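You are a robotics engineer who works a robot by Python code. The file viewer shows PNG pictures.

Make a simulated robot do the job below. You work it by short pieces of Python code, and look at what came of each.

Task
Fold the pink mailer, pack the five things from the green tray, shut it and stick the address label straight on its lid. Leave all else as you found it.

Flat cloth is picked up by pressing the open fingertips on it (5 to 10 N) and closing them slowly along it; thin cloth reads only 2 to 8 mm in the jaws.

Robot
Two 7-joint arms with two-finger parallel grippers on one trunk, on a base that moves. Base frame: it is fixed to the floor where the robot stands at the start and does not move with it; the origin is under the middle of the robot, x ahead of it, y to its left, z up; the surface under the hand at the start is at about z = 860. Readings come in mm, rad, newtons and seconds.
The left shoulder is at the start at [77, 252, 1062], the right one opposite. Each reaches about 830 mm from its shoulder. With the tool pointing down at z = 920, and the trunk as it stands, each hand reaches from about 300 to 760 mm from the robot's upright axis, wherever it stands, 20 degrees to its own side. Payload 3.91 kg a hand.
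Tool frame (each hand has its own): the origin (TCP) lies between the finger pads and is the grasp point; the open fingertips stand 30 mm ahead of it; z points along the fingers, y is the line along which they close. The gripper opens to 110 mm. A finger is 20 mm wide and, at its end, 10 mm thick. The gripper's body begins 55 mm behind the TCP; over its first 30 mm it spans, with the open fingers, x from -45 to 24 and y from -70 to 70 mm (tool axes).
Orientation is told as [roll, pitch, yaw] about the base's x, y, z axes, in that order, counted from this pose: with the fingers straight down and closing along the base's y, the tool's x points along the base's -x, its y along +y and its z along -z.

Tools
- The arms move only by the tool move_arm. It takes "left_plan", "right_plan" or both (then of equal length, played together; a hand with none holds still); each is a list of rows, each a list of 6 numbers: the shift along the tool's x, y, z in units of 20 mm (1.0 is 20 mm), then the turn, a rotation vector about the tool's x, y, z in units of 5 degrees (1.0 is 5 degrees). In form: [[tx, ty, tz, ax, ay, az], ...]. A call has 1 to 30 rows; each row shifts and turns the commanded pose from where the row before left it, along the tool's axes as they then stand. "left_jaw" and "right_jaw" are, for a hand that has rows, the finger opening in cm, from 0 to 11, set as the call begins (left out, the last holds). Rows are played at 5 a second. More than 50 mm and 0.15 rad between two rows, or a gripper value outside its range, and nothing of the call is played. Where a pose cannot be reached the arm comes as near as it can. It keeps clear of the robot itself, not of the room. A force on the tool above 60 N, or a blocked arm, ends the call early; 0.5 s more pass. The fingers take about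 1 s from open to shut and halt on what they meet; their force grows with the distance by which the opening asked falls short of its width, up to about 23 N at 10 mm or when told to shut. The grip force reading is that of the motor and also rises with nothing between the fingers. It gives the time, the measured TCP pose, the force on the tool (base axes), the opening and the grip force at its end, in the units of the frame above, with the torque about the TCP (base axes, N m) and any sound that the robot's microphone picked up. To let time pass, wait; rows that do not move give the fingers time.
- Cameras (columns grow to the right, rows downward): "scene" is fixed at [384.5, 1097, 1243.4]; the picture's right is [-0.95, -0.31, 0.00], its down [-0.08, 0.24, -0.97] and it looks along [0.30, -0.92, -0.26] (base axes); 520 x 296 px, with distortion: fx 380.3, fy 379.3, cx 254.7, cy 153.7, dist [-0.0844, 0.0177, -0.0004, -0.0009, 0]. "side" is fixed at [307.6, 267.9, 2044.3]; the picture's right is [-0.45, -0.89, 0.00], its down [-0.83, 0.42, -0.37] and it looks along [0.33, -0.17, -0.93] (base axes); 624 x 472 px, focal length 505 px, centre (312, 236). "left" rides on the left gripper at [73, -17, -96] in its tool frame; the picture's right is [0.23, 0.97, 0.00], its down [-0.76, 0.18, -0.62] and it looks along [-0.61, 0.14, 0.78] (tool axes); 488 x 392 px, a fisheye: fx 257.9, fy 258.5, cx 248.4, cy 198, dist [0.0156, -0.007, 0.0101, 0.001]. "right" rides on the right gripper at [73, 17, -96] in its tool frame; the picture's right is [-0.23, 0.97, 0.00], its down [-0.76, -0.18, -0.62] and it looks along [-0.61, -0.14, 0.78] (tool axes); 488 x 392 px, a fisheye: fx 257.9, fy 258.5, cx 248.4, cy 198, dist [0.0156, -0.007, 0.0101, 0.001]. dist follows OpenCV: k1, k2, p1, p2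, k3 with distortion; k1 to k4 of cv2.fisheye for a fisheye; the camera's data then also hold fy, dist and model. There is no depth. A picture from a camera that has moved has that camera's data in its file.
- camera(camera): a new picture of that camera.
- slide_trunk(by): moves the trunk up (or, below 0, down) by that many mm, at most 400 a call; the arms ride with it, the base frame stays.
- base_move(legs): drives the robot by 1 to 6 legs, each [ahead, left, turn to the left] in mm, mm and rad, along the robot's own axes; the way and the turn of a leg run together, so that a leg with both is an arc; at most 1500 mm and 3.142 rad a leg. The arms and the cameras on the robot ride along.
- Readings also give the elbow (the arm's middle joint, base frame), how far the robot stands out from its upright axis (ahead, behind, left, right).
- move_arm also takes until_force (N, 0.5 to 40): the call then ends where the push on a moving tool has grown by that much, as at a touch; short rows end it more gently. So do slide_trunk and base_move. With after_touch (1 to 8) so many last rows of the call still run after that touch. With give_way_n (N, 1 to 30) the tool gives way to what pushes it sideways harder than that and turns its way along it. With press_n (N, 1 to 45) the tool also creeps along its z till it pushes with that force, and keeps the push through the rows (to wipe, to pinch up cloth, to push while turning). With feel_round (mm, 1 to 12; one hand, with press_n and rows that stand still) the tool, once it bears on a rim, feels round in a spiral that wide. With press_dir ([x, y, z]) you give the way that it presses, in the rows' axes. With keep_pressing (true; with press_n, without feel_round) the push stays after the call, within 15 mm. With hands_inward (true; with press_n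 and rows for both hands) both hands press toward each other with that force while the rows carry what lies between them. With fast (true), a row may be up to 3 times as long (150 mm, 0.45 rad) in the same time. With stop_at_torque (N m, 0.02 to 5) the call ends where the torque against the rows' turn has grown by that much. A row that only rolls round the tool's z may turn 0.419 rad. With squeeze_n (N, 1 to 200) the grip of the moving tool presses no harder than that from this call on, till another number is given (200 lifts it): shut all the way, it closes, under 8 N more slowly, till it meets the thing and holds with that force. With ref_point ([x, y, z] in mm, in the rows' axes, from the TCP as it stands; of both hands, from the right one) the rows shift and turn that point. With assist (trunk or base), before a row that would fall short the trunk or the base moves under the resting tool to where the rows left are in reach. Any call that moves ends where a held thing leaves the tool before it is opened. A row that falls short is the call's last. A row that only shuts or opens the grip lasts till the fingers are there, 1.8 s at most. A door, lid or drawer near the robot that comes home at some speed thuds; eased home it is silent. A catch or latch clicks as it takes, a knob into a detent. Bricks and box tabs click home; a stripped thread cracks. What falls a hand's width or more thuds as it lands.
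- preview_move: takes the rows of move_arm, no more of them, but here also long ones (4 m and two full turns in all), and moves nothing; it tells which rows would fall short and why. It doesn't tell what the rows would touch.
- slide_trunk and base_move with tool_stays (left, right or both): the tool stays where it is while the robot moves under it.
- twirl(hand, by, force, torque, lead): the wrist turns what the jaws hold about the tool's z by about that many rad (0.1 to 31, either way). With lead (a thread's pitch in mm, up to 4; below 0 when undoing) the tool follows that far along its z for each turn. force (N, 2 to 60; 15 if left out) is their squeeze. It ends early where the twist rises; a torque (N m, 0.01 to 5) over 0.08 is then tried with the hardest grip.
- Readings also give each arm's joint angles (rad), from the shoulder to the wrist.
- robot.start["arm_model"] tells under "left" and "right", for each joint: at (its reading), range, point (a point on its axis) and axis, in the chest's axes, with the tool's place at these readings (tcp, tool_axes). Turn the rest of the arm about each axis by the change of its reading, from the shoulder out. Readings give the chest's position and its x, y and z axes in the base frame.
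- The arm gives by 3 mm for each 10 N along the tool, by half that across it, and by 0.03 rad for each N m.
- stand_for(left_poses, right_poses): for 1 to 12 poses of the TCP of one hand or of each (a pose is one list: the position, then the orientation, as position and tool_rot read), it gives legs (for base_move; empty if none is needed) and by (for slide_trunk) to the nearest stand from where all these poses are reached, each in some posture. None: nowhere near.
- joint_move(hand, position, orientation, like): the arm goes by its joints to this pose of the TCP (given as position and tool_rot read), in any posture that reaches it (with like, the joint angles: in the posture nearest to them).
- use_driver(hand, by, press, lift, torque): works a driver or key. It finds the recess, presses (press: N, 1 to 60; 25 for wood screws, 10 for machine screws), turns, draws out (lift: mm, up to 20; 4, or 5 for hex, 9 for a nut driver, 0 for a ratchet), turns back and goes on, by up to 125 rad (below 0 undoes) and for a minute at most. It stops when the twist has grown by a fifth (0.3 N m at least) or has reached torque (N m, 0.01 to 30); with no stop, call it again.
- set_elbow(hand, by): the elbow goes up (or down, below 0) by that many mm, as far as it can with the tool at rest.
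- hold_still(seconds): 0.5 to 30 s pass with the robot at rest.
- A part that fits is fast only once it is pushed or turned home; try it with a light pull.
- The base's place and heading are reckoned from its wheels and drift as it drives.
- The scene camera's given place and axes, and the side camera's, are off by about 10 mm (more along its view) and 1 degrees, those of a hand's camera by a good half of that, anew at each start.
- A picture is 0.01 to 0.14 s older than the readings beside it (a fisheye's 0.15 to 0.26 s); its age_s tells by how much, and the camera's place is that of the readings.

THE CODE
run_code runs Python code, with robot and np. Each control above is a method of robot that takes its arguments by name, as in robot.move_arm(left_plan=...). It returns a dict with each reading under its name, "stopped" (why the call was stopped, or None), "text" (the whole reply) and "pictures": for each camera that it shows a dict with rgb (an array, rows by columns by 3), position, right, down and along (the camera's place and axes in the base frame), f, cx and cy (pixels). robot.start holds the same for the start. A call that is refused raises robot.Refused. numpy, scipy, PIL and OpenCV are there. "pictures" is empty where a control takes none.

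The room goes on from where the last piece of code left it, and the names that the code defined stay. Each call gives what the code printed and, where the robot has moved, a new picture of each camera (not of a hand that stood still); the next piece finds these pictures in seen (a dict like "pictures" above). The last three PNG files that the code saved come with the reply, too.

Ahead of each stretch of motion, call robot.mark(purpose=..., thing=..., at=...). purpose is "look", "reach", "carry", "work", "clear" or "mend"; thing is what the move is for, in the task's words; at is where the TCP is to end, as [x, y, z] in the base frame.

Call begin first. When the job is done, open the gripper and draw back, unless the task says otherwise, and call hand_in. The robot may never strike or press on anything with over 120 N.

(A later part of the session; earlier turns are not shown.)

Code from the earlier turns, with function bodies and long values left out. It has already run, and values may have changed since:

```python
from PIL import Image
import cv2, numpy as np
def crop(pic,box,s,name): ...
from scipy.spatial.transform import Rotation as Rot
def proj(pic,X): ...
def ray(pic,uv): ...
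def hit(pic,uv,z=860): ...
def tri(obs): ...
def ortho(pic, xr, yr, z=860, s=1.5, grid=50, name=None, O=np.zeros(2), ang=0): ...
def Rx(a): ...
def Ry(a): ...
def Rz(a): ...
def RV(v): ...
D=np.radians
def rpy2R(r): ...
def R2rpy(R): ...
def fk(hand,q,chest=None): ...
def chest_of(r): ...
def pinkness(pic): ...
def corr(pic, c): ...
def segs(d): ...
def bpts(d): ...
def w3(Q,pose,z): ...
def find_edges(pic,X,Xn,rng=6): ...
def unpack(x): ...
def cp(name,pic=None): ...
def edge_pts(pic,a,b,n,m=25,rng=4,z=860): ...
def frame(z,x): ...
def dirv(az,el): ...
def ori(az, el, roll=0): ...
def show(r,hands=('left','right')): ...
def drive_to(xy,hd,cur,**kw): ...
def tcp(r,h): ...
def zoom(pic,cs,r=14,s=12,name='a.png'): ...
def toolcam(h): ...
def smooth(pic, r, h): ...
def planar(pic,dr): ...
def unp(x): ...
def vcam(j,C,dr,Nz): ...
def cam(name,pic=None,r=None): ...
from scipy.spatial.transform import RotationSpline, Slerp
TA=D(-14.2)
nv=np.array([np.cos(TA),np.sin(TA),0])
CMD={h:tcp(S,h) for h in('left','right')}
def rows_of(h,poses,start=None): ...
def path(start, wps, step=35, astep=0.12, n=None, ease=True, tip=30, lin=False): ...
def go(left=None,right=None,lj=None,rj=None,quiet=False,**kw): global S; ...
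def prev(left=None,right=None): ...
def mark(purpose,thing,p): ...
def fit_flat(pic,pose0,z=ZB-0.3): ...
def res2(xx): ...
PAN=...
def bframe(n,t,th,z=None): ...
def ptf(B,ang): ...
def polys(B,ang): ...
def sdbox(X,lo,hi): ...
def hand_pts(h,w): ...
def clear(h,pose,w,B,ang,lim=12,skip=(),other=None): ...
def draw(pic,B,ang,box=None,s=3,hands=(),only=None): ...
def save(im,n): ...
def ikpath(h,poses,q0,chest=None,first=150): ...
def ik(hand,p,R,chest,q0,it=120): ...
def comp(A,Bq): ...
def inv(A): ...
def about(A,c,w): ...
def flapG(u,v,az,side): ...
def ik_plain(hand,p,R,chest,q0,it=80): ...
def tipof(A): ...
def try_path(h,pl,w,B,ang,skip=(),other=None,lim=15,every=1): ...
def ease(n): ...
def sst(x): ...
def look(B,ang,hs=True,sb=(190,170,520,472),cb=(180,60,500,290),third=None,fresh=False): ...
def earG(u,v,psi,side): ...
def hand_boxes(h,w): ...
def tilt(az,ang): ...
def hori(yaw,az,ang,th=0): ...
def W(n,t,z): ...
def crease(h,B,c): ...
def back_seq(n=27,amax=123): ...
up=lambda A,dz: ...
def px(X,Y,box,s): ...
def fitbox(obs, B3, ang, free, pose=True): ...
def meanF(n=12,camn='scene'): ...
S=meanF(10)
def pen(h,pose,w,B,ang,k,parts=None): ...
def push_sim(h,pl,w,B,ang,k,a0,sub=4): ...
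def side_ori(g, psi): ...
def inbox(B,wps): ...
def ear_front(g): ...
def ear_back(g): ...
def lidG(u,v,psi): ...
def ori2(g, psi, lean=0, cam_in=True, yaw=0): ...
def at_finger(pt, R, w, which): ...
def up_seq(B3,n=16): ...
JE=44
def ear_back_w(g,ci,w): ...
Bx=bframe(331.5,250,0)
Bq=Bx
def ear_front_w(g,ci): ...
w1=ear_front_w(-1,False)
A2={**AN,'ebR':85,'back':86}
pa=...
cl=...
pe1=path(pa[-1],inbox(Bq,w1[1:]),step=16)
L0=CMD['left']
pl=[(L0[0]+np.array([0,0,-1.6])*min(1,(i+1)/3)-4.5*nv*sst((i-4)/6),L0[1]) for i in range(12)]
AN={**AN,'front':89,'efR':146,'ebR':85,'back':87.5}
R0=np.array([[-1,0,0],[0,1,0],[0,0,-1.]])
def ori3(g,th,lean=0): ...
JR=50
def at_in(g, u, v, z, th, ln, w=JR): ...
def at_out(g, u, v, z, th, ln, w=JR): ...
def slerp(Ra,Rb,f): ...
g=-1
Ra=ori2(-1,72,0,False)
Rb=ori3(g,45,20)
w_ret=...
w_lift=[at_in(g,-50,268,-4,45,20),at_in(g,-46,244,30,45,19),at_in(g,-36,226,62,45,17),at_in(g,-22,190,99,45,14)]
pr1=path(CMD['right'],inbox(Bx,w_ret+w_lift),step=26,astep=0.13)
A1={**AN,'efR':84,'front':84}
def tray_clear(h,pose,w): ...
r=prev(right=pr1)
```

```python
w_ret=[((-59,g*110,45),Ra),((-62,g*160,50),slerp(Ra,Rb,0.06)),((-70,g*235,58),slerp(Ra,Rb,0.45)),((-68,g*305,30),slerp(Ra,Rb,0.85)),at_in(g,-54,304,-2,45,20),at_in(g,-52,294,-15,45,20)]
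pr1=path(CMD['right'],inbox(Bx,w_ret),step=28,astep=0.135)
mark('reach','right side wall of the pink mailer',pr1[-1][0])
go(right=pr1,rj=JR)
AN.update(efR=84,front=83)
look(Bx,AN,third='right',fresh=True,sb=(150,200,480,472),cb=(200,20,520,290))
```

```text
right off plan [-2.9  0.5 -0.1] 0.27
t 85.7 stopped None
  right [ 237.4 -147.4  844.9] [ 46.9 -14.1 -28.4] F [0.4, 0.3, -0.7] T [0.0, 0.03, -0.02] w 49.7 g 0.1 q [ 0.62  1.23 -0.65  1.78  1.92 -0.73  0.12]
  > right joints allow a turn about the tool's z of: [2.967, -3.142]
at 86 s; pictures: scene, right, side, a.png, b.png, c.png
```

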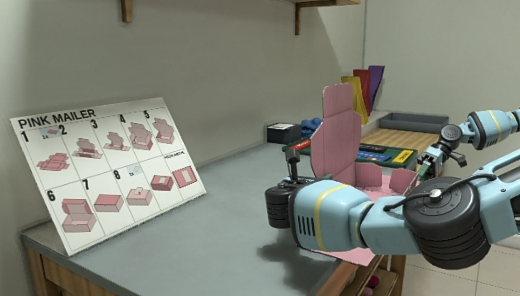

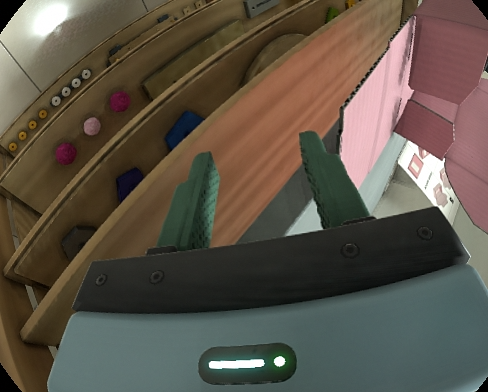

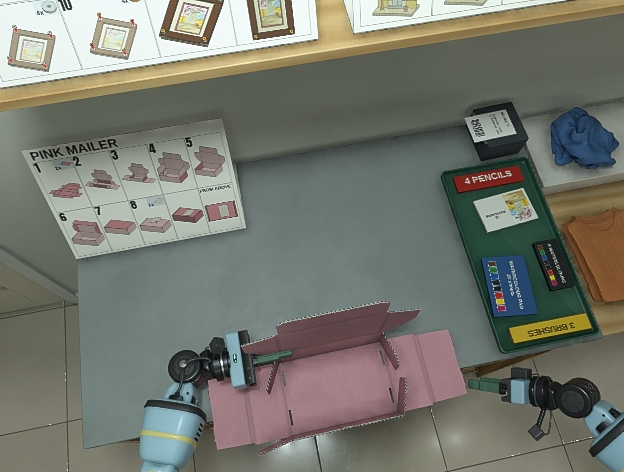

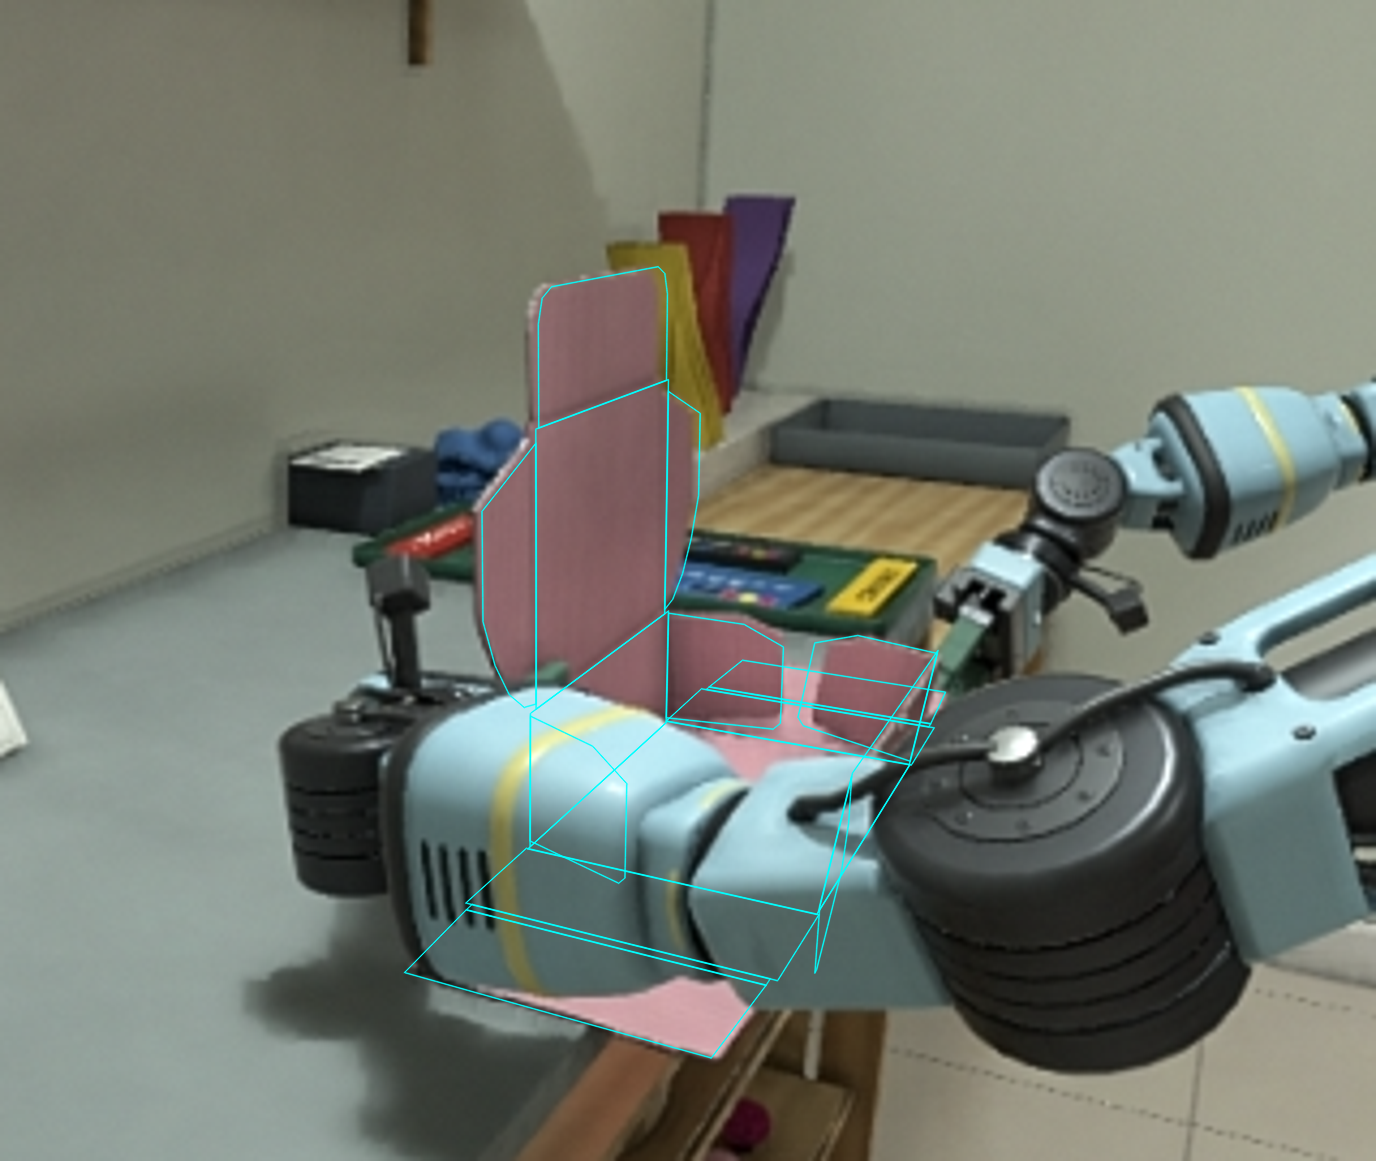

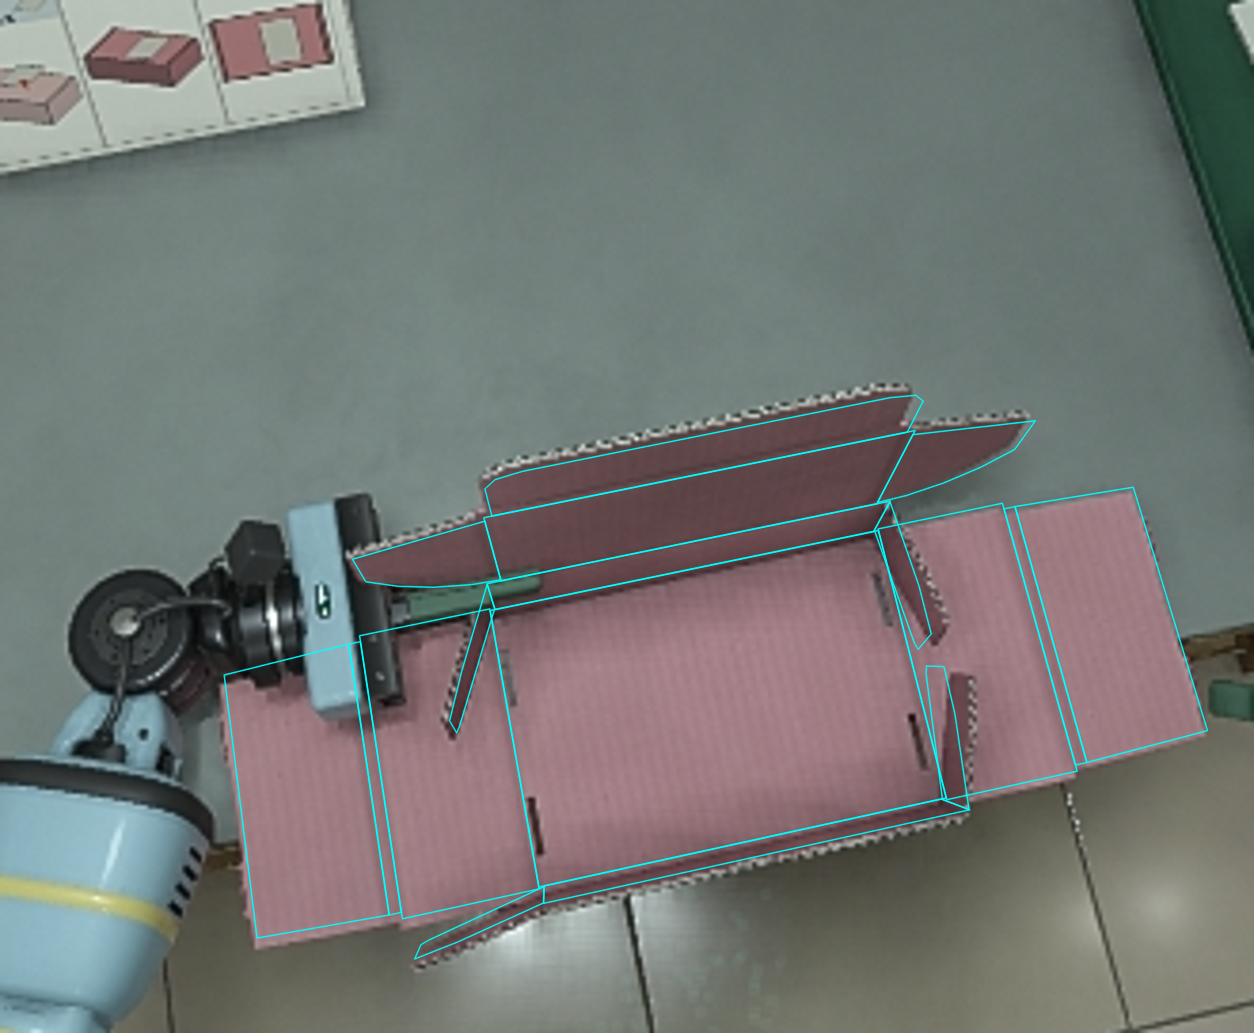

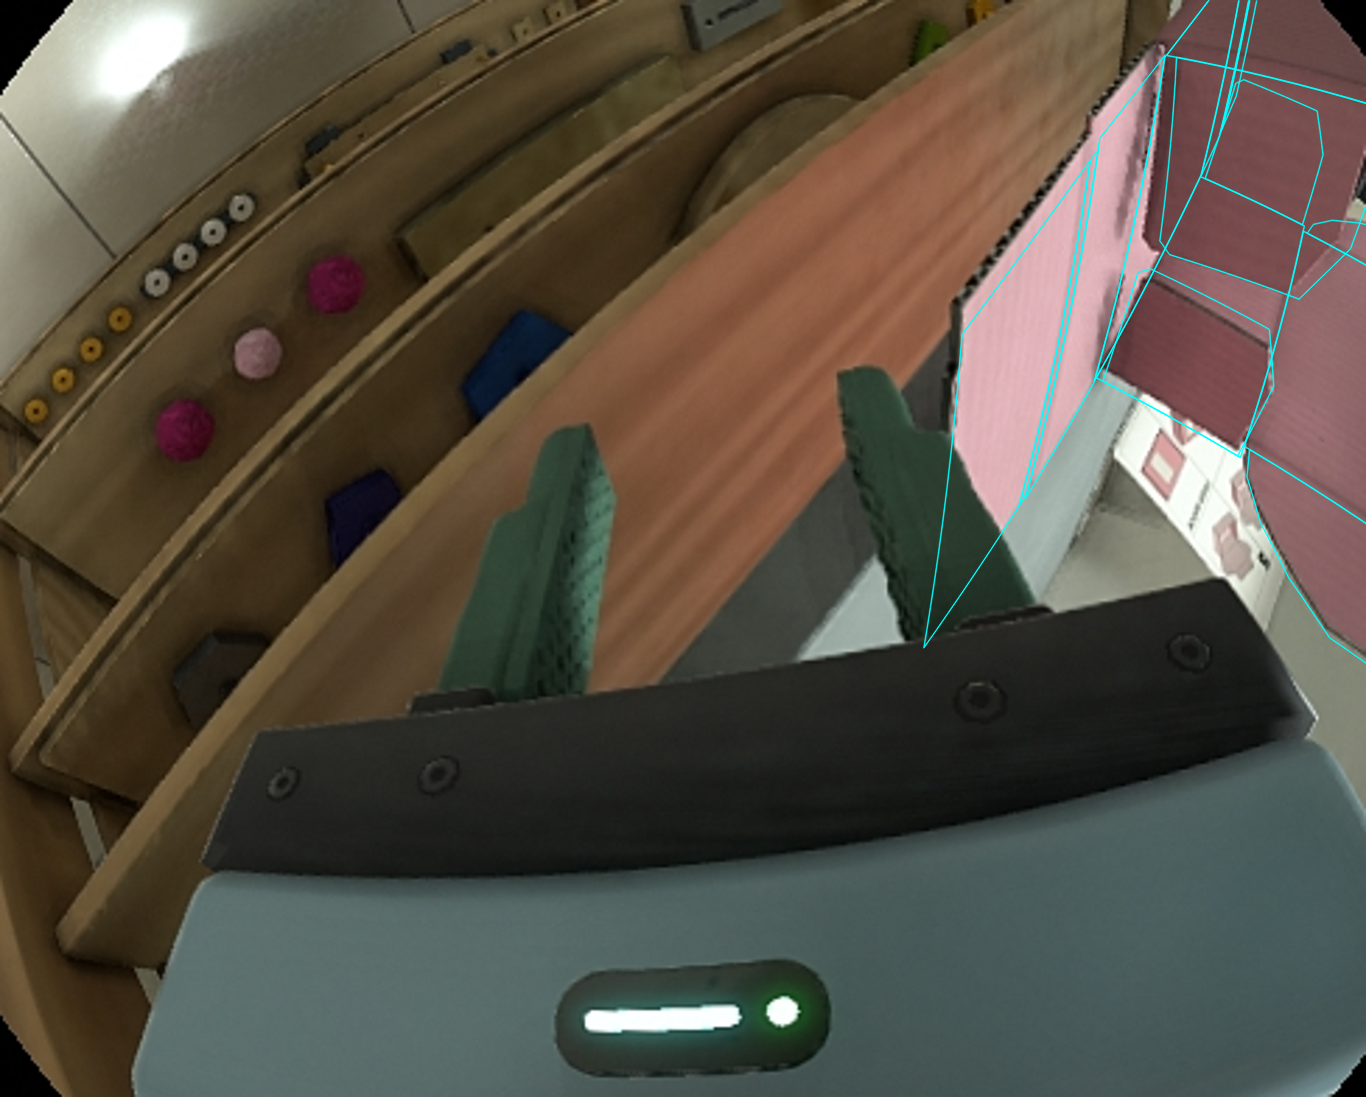

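```python
def ori4(g,th,lean=0,yaw=0): return Rz(D(g*yaw))@ori3(g,th,lean)
def at_in(g,u,v,z,th,ln,yaw=0,w=JR):
    R=ori4(g,th,ln,yaw); return (np.array([u,g*v,z],float)+g*R[:,1]*(w/2+5),R)
def at_out(g,u,v,z,th,ln,yaw=0,w=JR):
    R=ori4(g,th,ln,yaw); return (np.array([u,g*v,z],float)-g*R[:,1]*(w/2),R)
AN.update(efR=74,ebR=80,front=81)
w_lift=[at_in(g,-51,271,-7,46,19,0),at_in(g,-50,260,38,50,14,9),at_in(g,-50,230,92,50,8,21)]
pr2=path(CMD['right'],inbox(Bx,w_lift),step=18,astep=0.10)
try_path('right',pr2,JR,Bx,AN,skip=(('inR','f'),))
print([tray_clear('right',q,JR) for q in pr2])
r=prev(right=pr2)
if 'every row' in r['text'] and min(tray_clear('right',q,JR)[0] for q in pr2)>15:
    mark('work','right side wall of the pink mailer',pr2[-1][0])
    go(right=pr2); show(S,('left',))
    look(Bx,{**AN,'outR':30,'spR':14,'inR':13},third='right',fresh=True,sb=(150,200,480,472),cb=(200,20,520,290))
```

```text
0 [280. -59. 826.] [ 0.6  1.2 -0.6  1.8  1.9 -0.8  0.2] 0.0 0.73 []
1 [281. -46. 830.] [ 0.6  1.2 -0.6  1.8  1.8 -0.8  0.2] 0.0 0.71 []
2 [280. -38. 839.] [ 0.6  1.2 -0.5  1.8  1.8 -0.8  0.3] 0.0 0.68 []
3 [279. -34. 855.] [ 0.6  1.2 -0.5  1.9  1.8 -0.8  0.4] 0.0 0.64 []
4 [279. -30. 873.] [ 0.5  1.2 -0.4  1.9  1.8 -0.8  0.4] 0.0 0.6 []
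5 [278. -24. 887.] [ 0.5  1.2 -0.4  2.   1.8 -0.8  0.5] 0.0 0.55 []
6 [277. -17. 902.] [ 0.5  1.2 -0.4  2.   1.7 -0.8  0.7] 0.0 0.5 []
7 [276.  -8. 916.] [ 0.6  1.2 -0.4  2.1  1.6 -0.8  0.8] 0.0 0.45 []
8 [275.  -1. 926.] [ 0.6  1.2 -0.4  2.1  1.6 -0.8  0.9] 0.0 0.41 []
9 [275.   2. 930.] [ 0.6  1.2 -0.4  2.1  1.6 -0.8  0.9] 0.0 0.4 []
[(26, 'blk'), (25, 'blk'), (26, 'blk'), (31, 'blk'), (42, 'blk'), (53, 'body'), (61, 'body'), (70, 'body'), (79, 'body'), (83, 'body')]
every row is in reach
right off plan [-0.4  0.1 -0.6] 0.12
t 88.1 stopped None
  right [249.8 -81.4 948.8] [ 50.4  -5.2 -41.4] F [-1.2, -0.7, -1.1] T [-0.02, 0.01, -0.03] w 49.4 g 0.1 q [ 0.82  1.32 -0.7   2.12  1.65 -0.67  0.93]
  > right joints allow a turn about the tool's z of: [2.094, -3.84]
t 88.1 stopped None
  left [493.3 256.2 951.2] [ 75.7  86.7 151.6] F [2.1, 1.7, -0.2] T [-0.17, 0.12, 0.1] w 2.2 g 23.1 q [ 1.32  0.49 -1.04  0.94 -0.51  1.22 -1.68]
  > right joints allow a turn about the tool's z of: [2.094, -3.84]
at 88 s; pictures: scene, right, left, side, a.png, b.png, c.png
```

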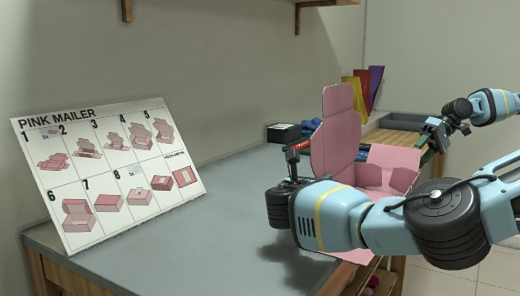

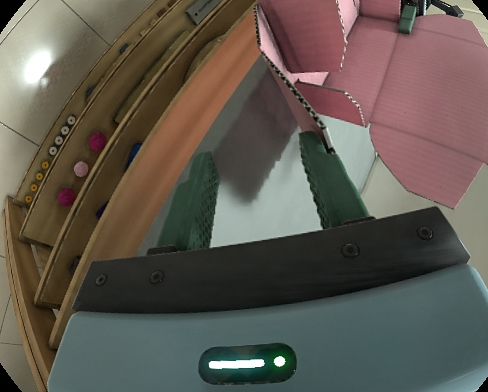

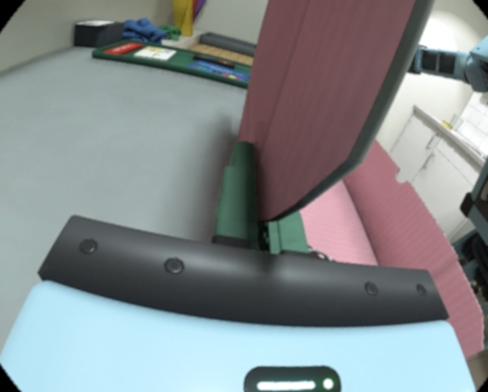

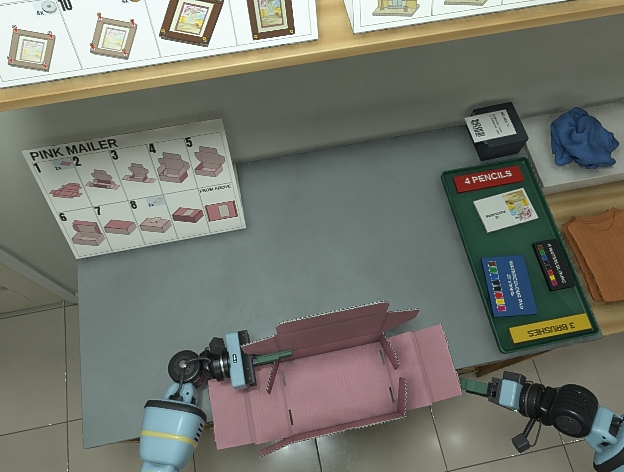

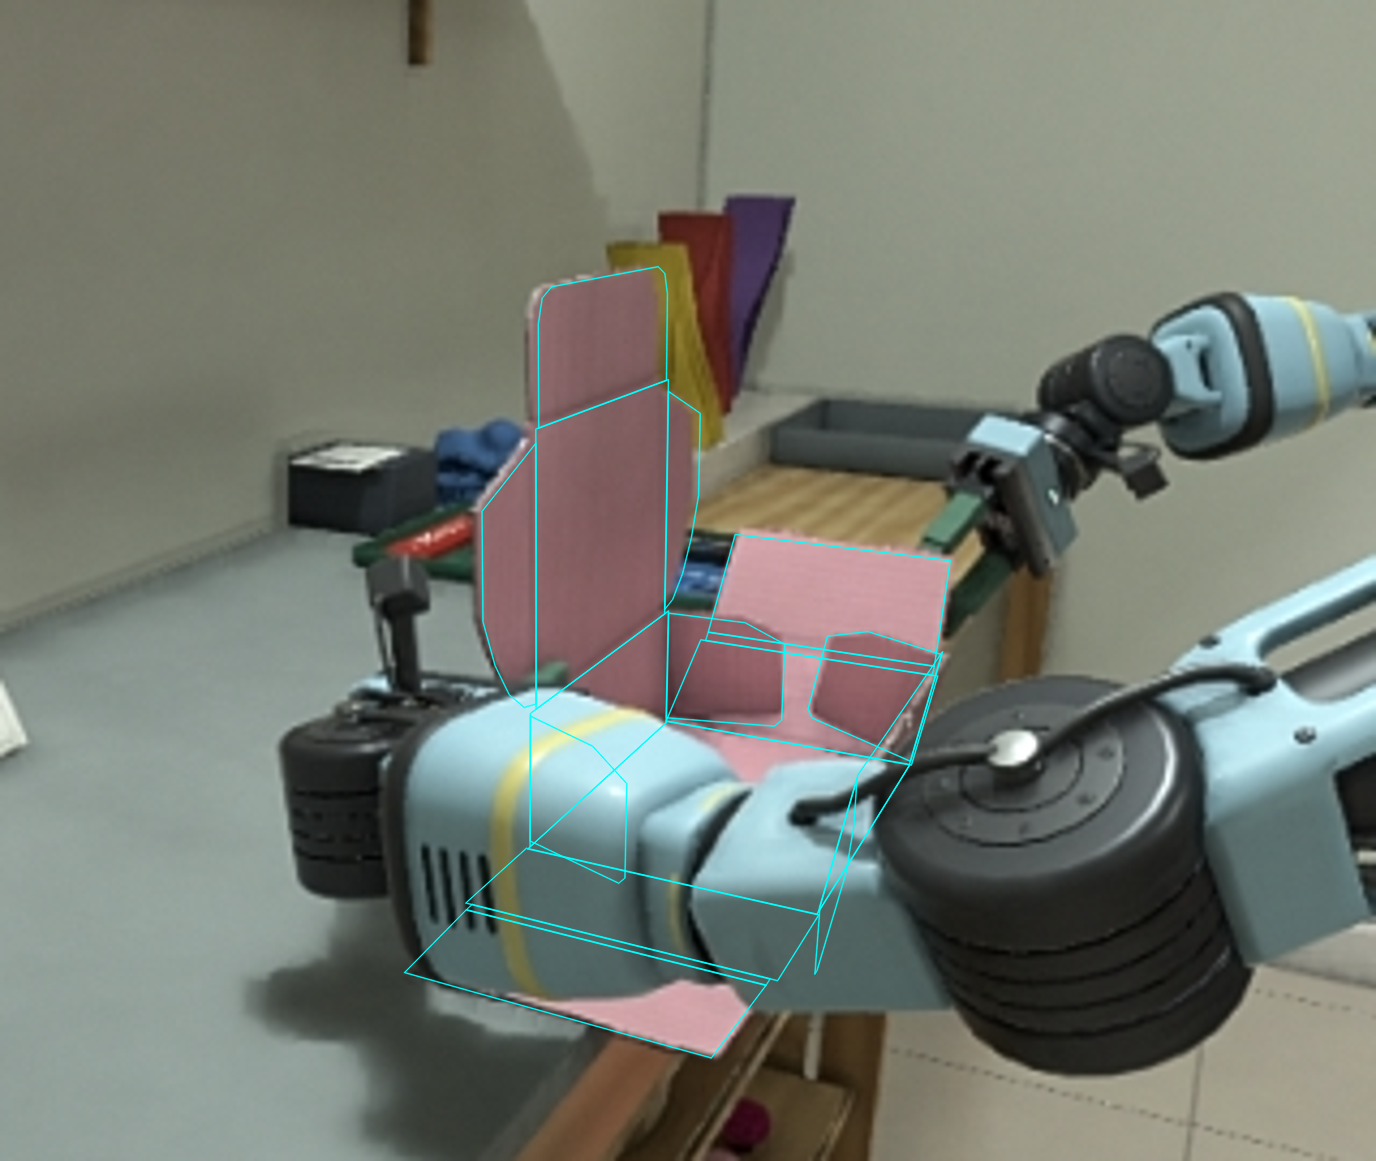

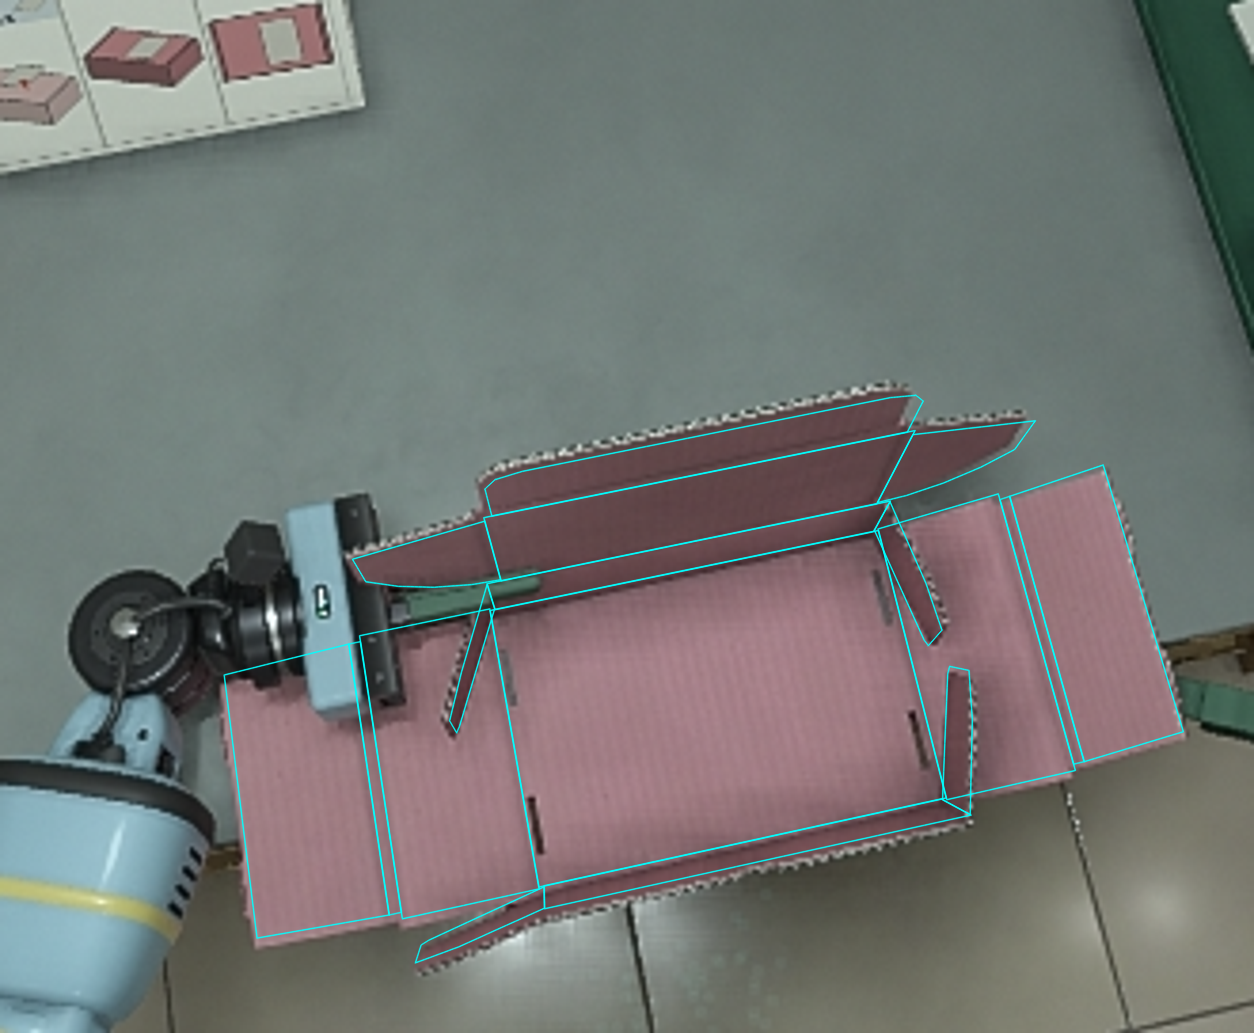

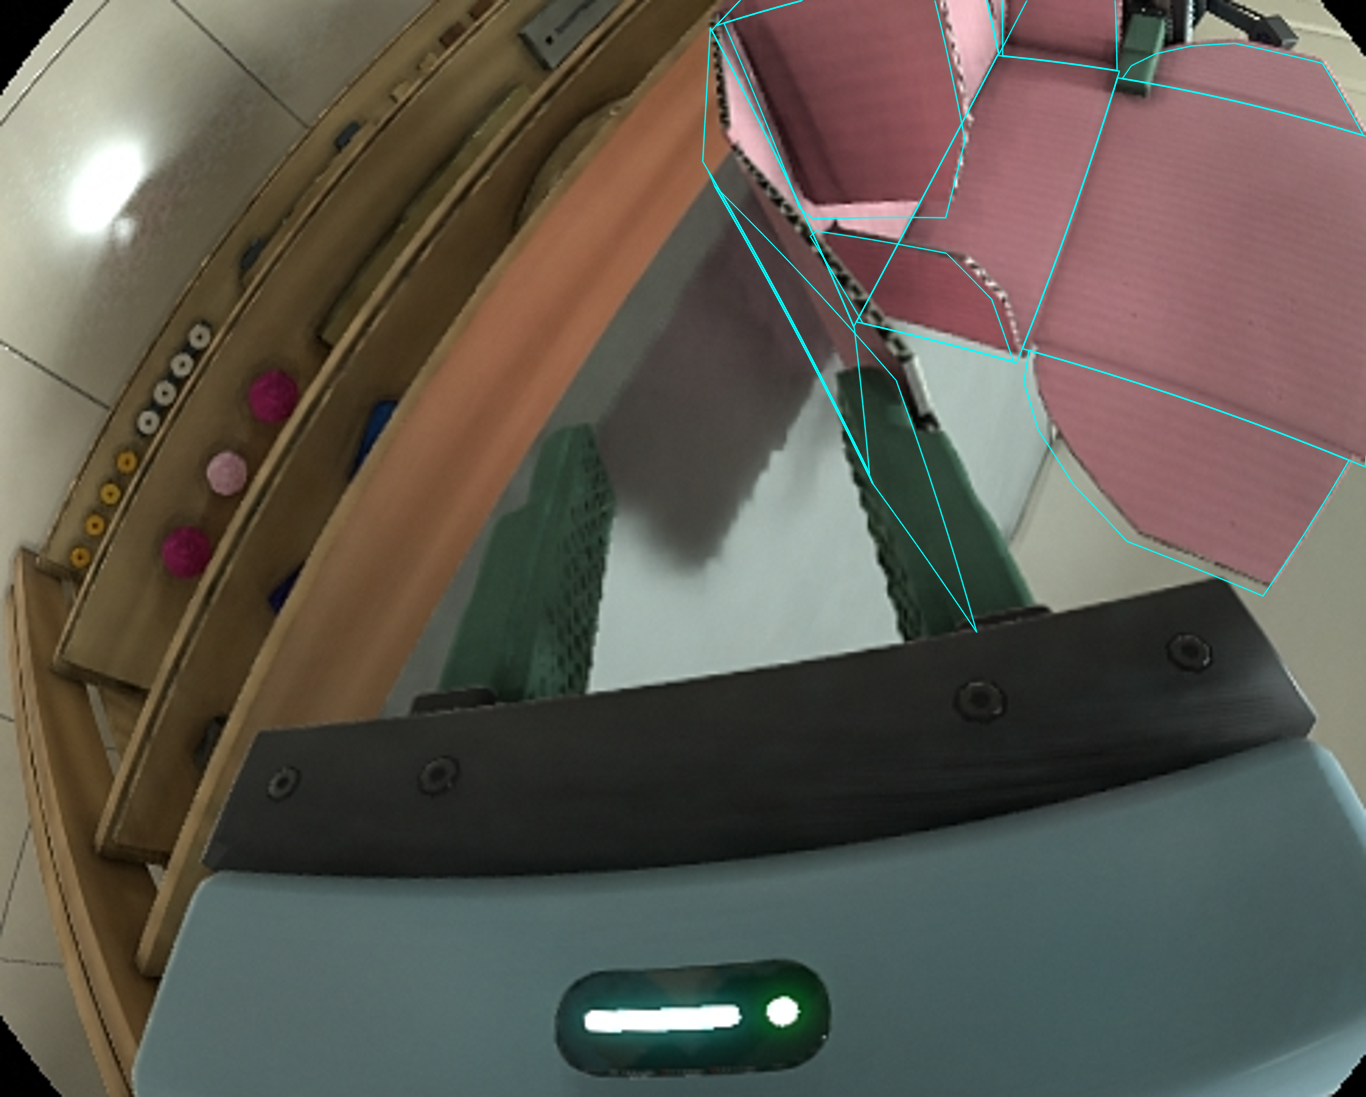

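```python
cr=cam('right',seen['right'],S); cs=cam('side',seen['side']); cc=cam('scene',seen['scene'])
sb=(150,200,480,472); cb=(200,20,520,290)
obs=[(cr,'outR',(-80,-199.5),np.array([726,140])/2.8-0.5),(cr,'inR',(-73.5,-281.5),np.array([908,356])/2.8-0.5),(cr,'outR',(-80,-120.5),np.array([716,22])/2.8-0.5),
 (cs,'inR',(73.5,-281.5),px(1106,470,sb,3.8)),(cs,'inR',(-73.5,-281.5),px(1184,738,sb,3.8)),(cs,'outR',(-80,-199.5),px(1072,777,sb,3.8)),
 (cc,'inR',(73.5,-281.5),px(738,528,cb,4.3)),(cc,'inR',(-73.5,-281.5),px(950,557,cb,4.3)),(cs,'front',(-157.5,-117.5),px(971,823,sb,3.8)),(cs,'outL',(-80,199.5),px(393,922,sb,3.8)),(cs,'inL',(-73.5,281.5),px(256,946,sb,3.8))]
b3,a3=fitbox(obs,np.array([331.5,250,0]),{**AN,'outR':34,'spR':10,'inR':10},['outR','spR','inR','front'])
save(crop(cr,(230,0,400,200),7),'a.png') if False else None
Image.fromarray(seen['right']['rgb'][0:200,230:400]).resize((1190,1400),Image.LANCZOS).save('a.png')
```

```text
box [ 3.294e+02  2.513e+02 -2.000e-01] {'outR': 34.6, 'spR': -25.1, 'inR': 47.4, 'front': 79.8} res [-0.2, -0.1, 0.2, 0.8, -2.4, -1.0, -1.4, -0.0, -1.1, -0.0, -0.5, -0.2, -0.0, 1.1, 0.9, 0.5, -0.4, 0.1, 1.7, -0.1, -0.5, -1.5]
at 88 s; pictures: a.png
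```

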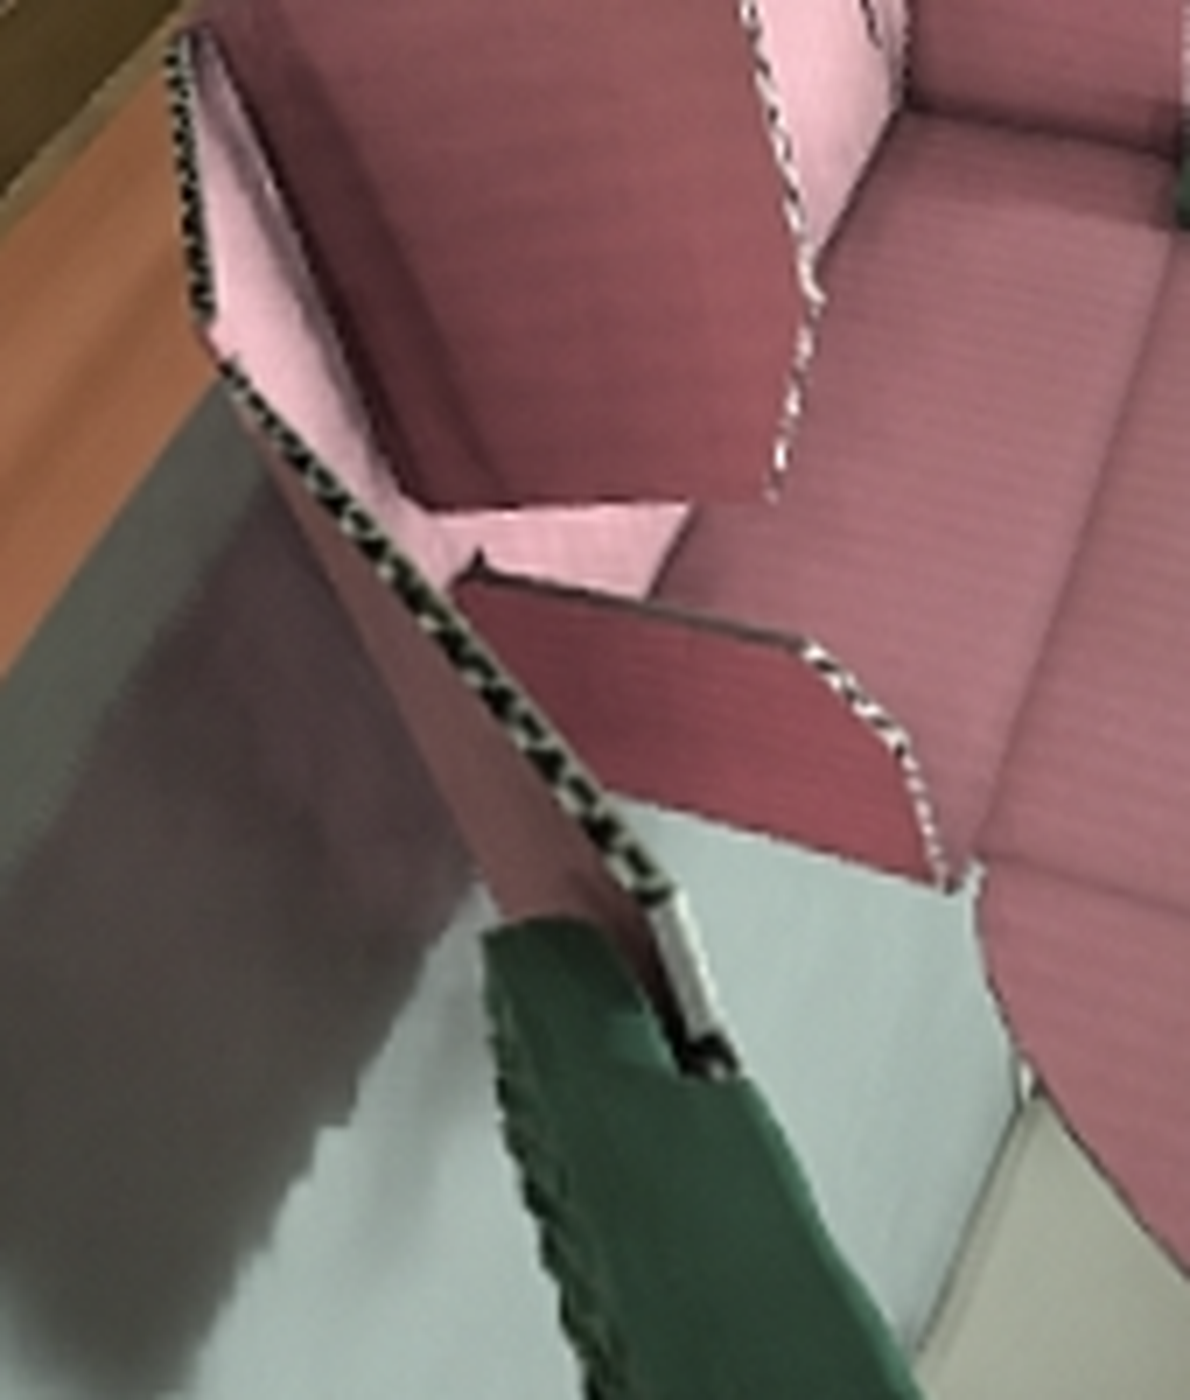

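```python
Bx=bframe(329.6,251.3,-0.2); AN.update(front=80)
JW=80
w_up=[at_in(g,-49,188,117,46,3,35,JW),at_in(g,-52,140,124,42,0,48,JW),at_in(g,-55,102,123,40,0,56,JW)]
pr3=path(CMD['right'],inbox(Bx,w_up),step=16,astep=0.09)
n3=len(pr3)
try_path('right',pr3,JW,Bx,lambda i:{**AN,'front':75,'outR':40+50*i/(n3-1),'spR':11+12*i/(n3-1),'inR':11+12*i/(n3-1)},skip=(('inR','f'),),lim=20)
r=prev(right=pr3)
if 'every row' in r['text']:
    mark('work','right side wall of the pink mailer',pr3[-1][0])
    go(right=pr3,rj=JW); show(S,('left',))
    look(Bx,{**AN,'outR':88,'spR':23,'inR':23,'efR':89,'ebR':89},third='right',fresh=True,sb=sb,cb=cb)
```

```text
0 [273.   6. 933.] [ 0.8  1.3 -0.7  2.1  1.6 -0.7  1. ] 0.0 0.37 []
1 [269.  16. 938.] [ 0.8  1.3 -0.7  2.2  1.5 -0.7  1.2] 0.0 0.32 []
2 [265.  29. 943.] [ 0.9  1.3 -0.7  2.3  1.3 -0.8  1.4] 0.0 0.25 []
3 [261.  42. 947.] [ 0.9  1.2 -0.7  2.3  1.2 -0.9  1.6] 0.0 0.2 []
4 [258.  56. 951.] [ 0.9  1.2 -0.7  2.4  1.1 -0.9  1.8] 0.0 0.16 []
5 [255.  71. 953.] [ 0.9  1.1 -0.7  2.4  1.  -1.1  1.9] 0.0 0.12 []
6 [253.  85. 955.] [ 1.   1.  -0.7  2.4  0.9 -1.2  2. ] 0.0 0.1 []
7 [250. 100. 955.] [ 1.   1.  -0.8  2.4  0.9 -1.3  2.1] 0.0 0.07 []
8 [248. 114. 955.] [ 1.   0.9 -0.8  2.5  0.8 -1.4  2.2] 0.0 0.06 []
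9 [246. 125. 955.] [ 1.1  0.8 -0.8  2.5  0.7 -1.4  2.2] 0.0 0.06 []
10 [246. 130. 955.] [ 1.1  0.8 -0.9  2.5  0.7 -1.5  2.3] 0.0 0.05 [(20, 'efR', 'f-'), (20, 'front', 'f-')]
every row is in reach
right off plan [-0.4  1.3 -0.3] 0.45
t 90.5 stopped None
  right [251.8  61.  978.1] [ 39.9  -0.1 -70.8] F [-0.5, -1.4, -0.6] T [0.0, 0.04, -0.11] w 79.1 g 0.0 q [ 1.06  0.78 -0.86  2.46  0.7  -1.48  2.27]
  > right joints allow a turn about the tool's z of: [1.745, -6.283]
t 90.5 stopped None
  left [494.7 257.3 952.1] [ 75.1  86.6 150.3] F [1.1, 2.7, 0.2] T [-0.06, 0.1, -0.32] w 2.6 g 22.5 q [ 1.33  0.48 -1.04  0.92 -0.51  1.24 -1.69]
  > right joints allow a turn about the tool's z of: [1.745, -6.283]
at 91 s; pictures: scene, right, side, a.png, b.png, c.png
```

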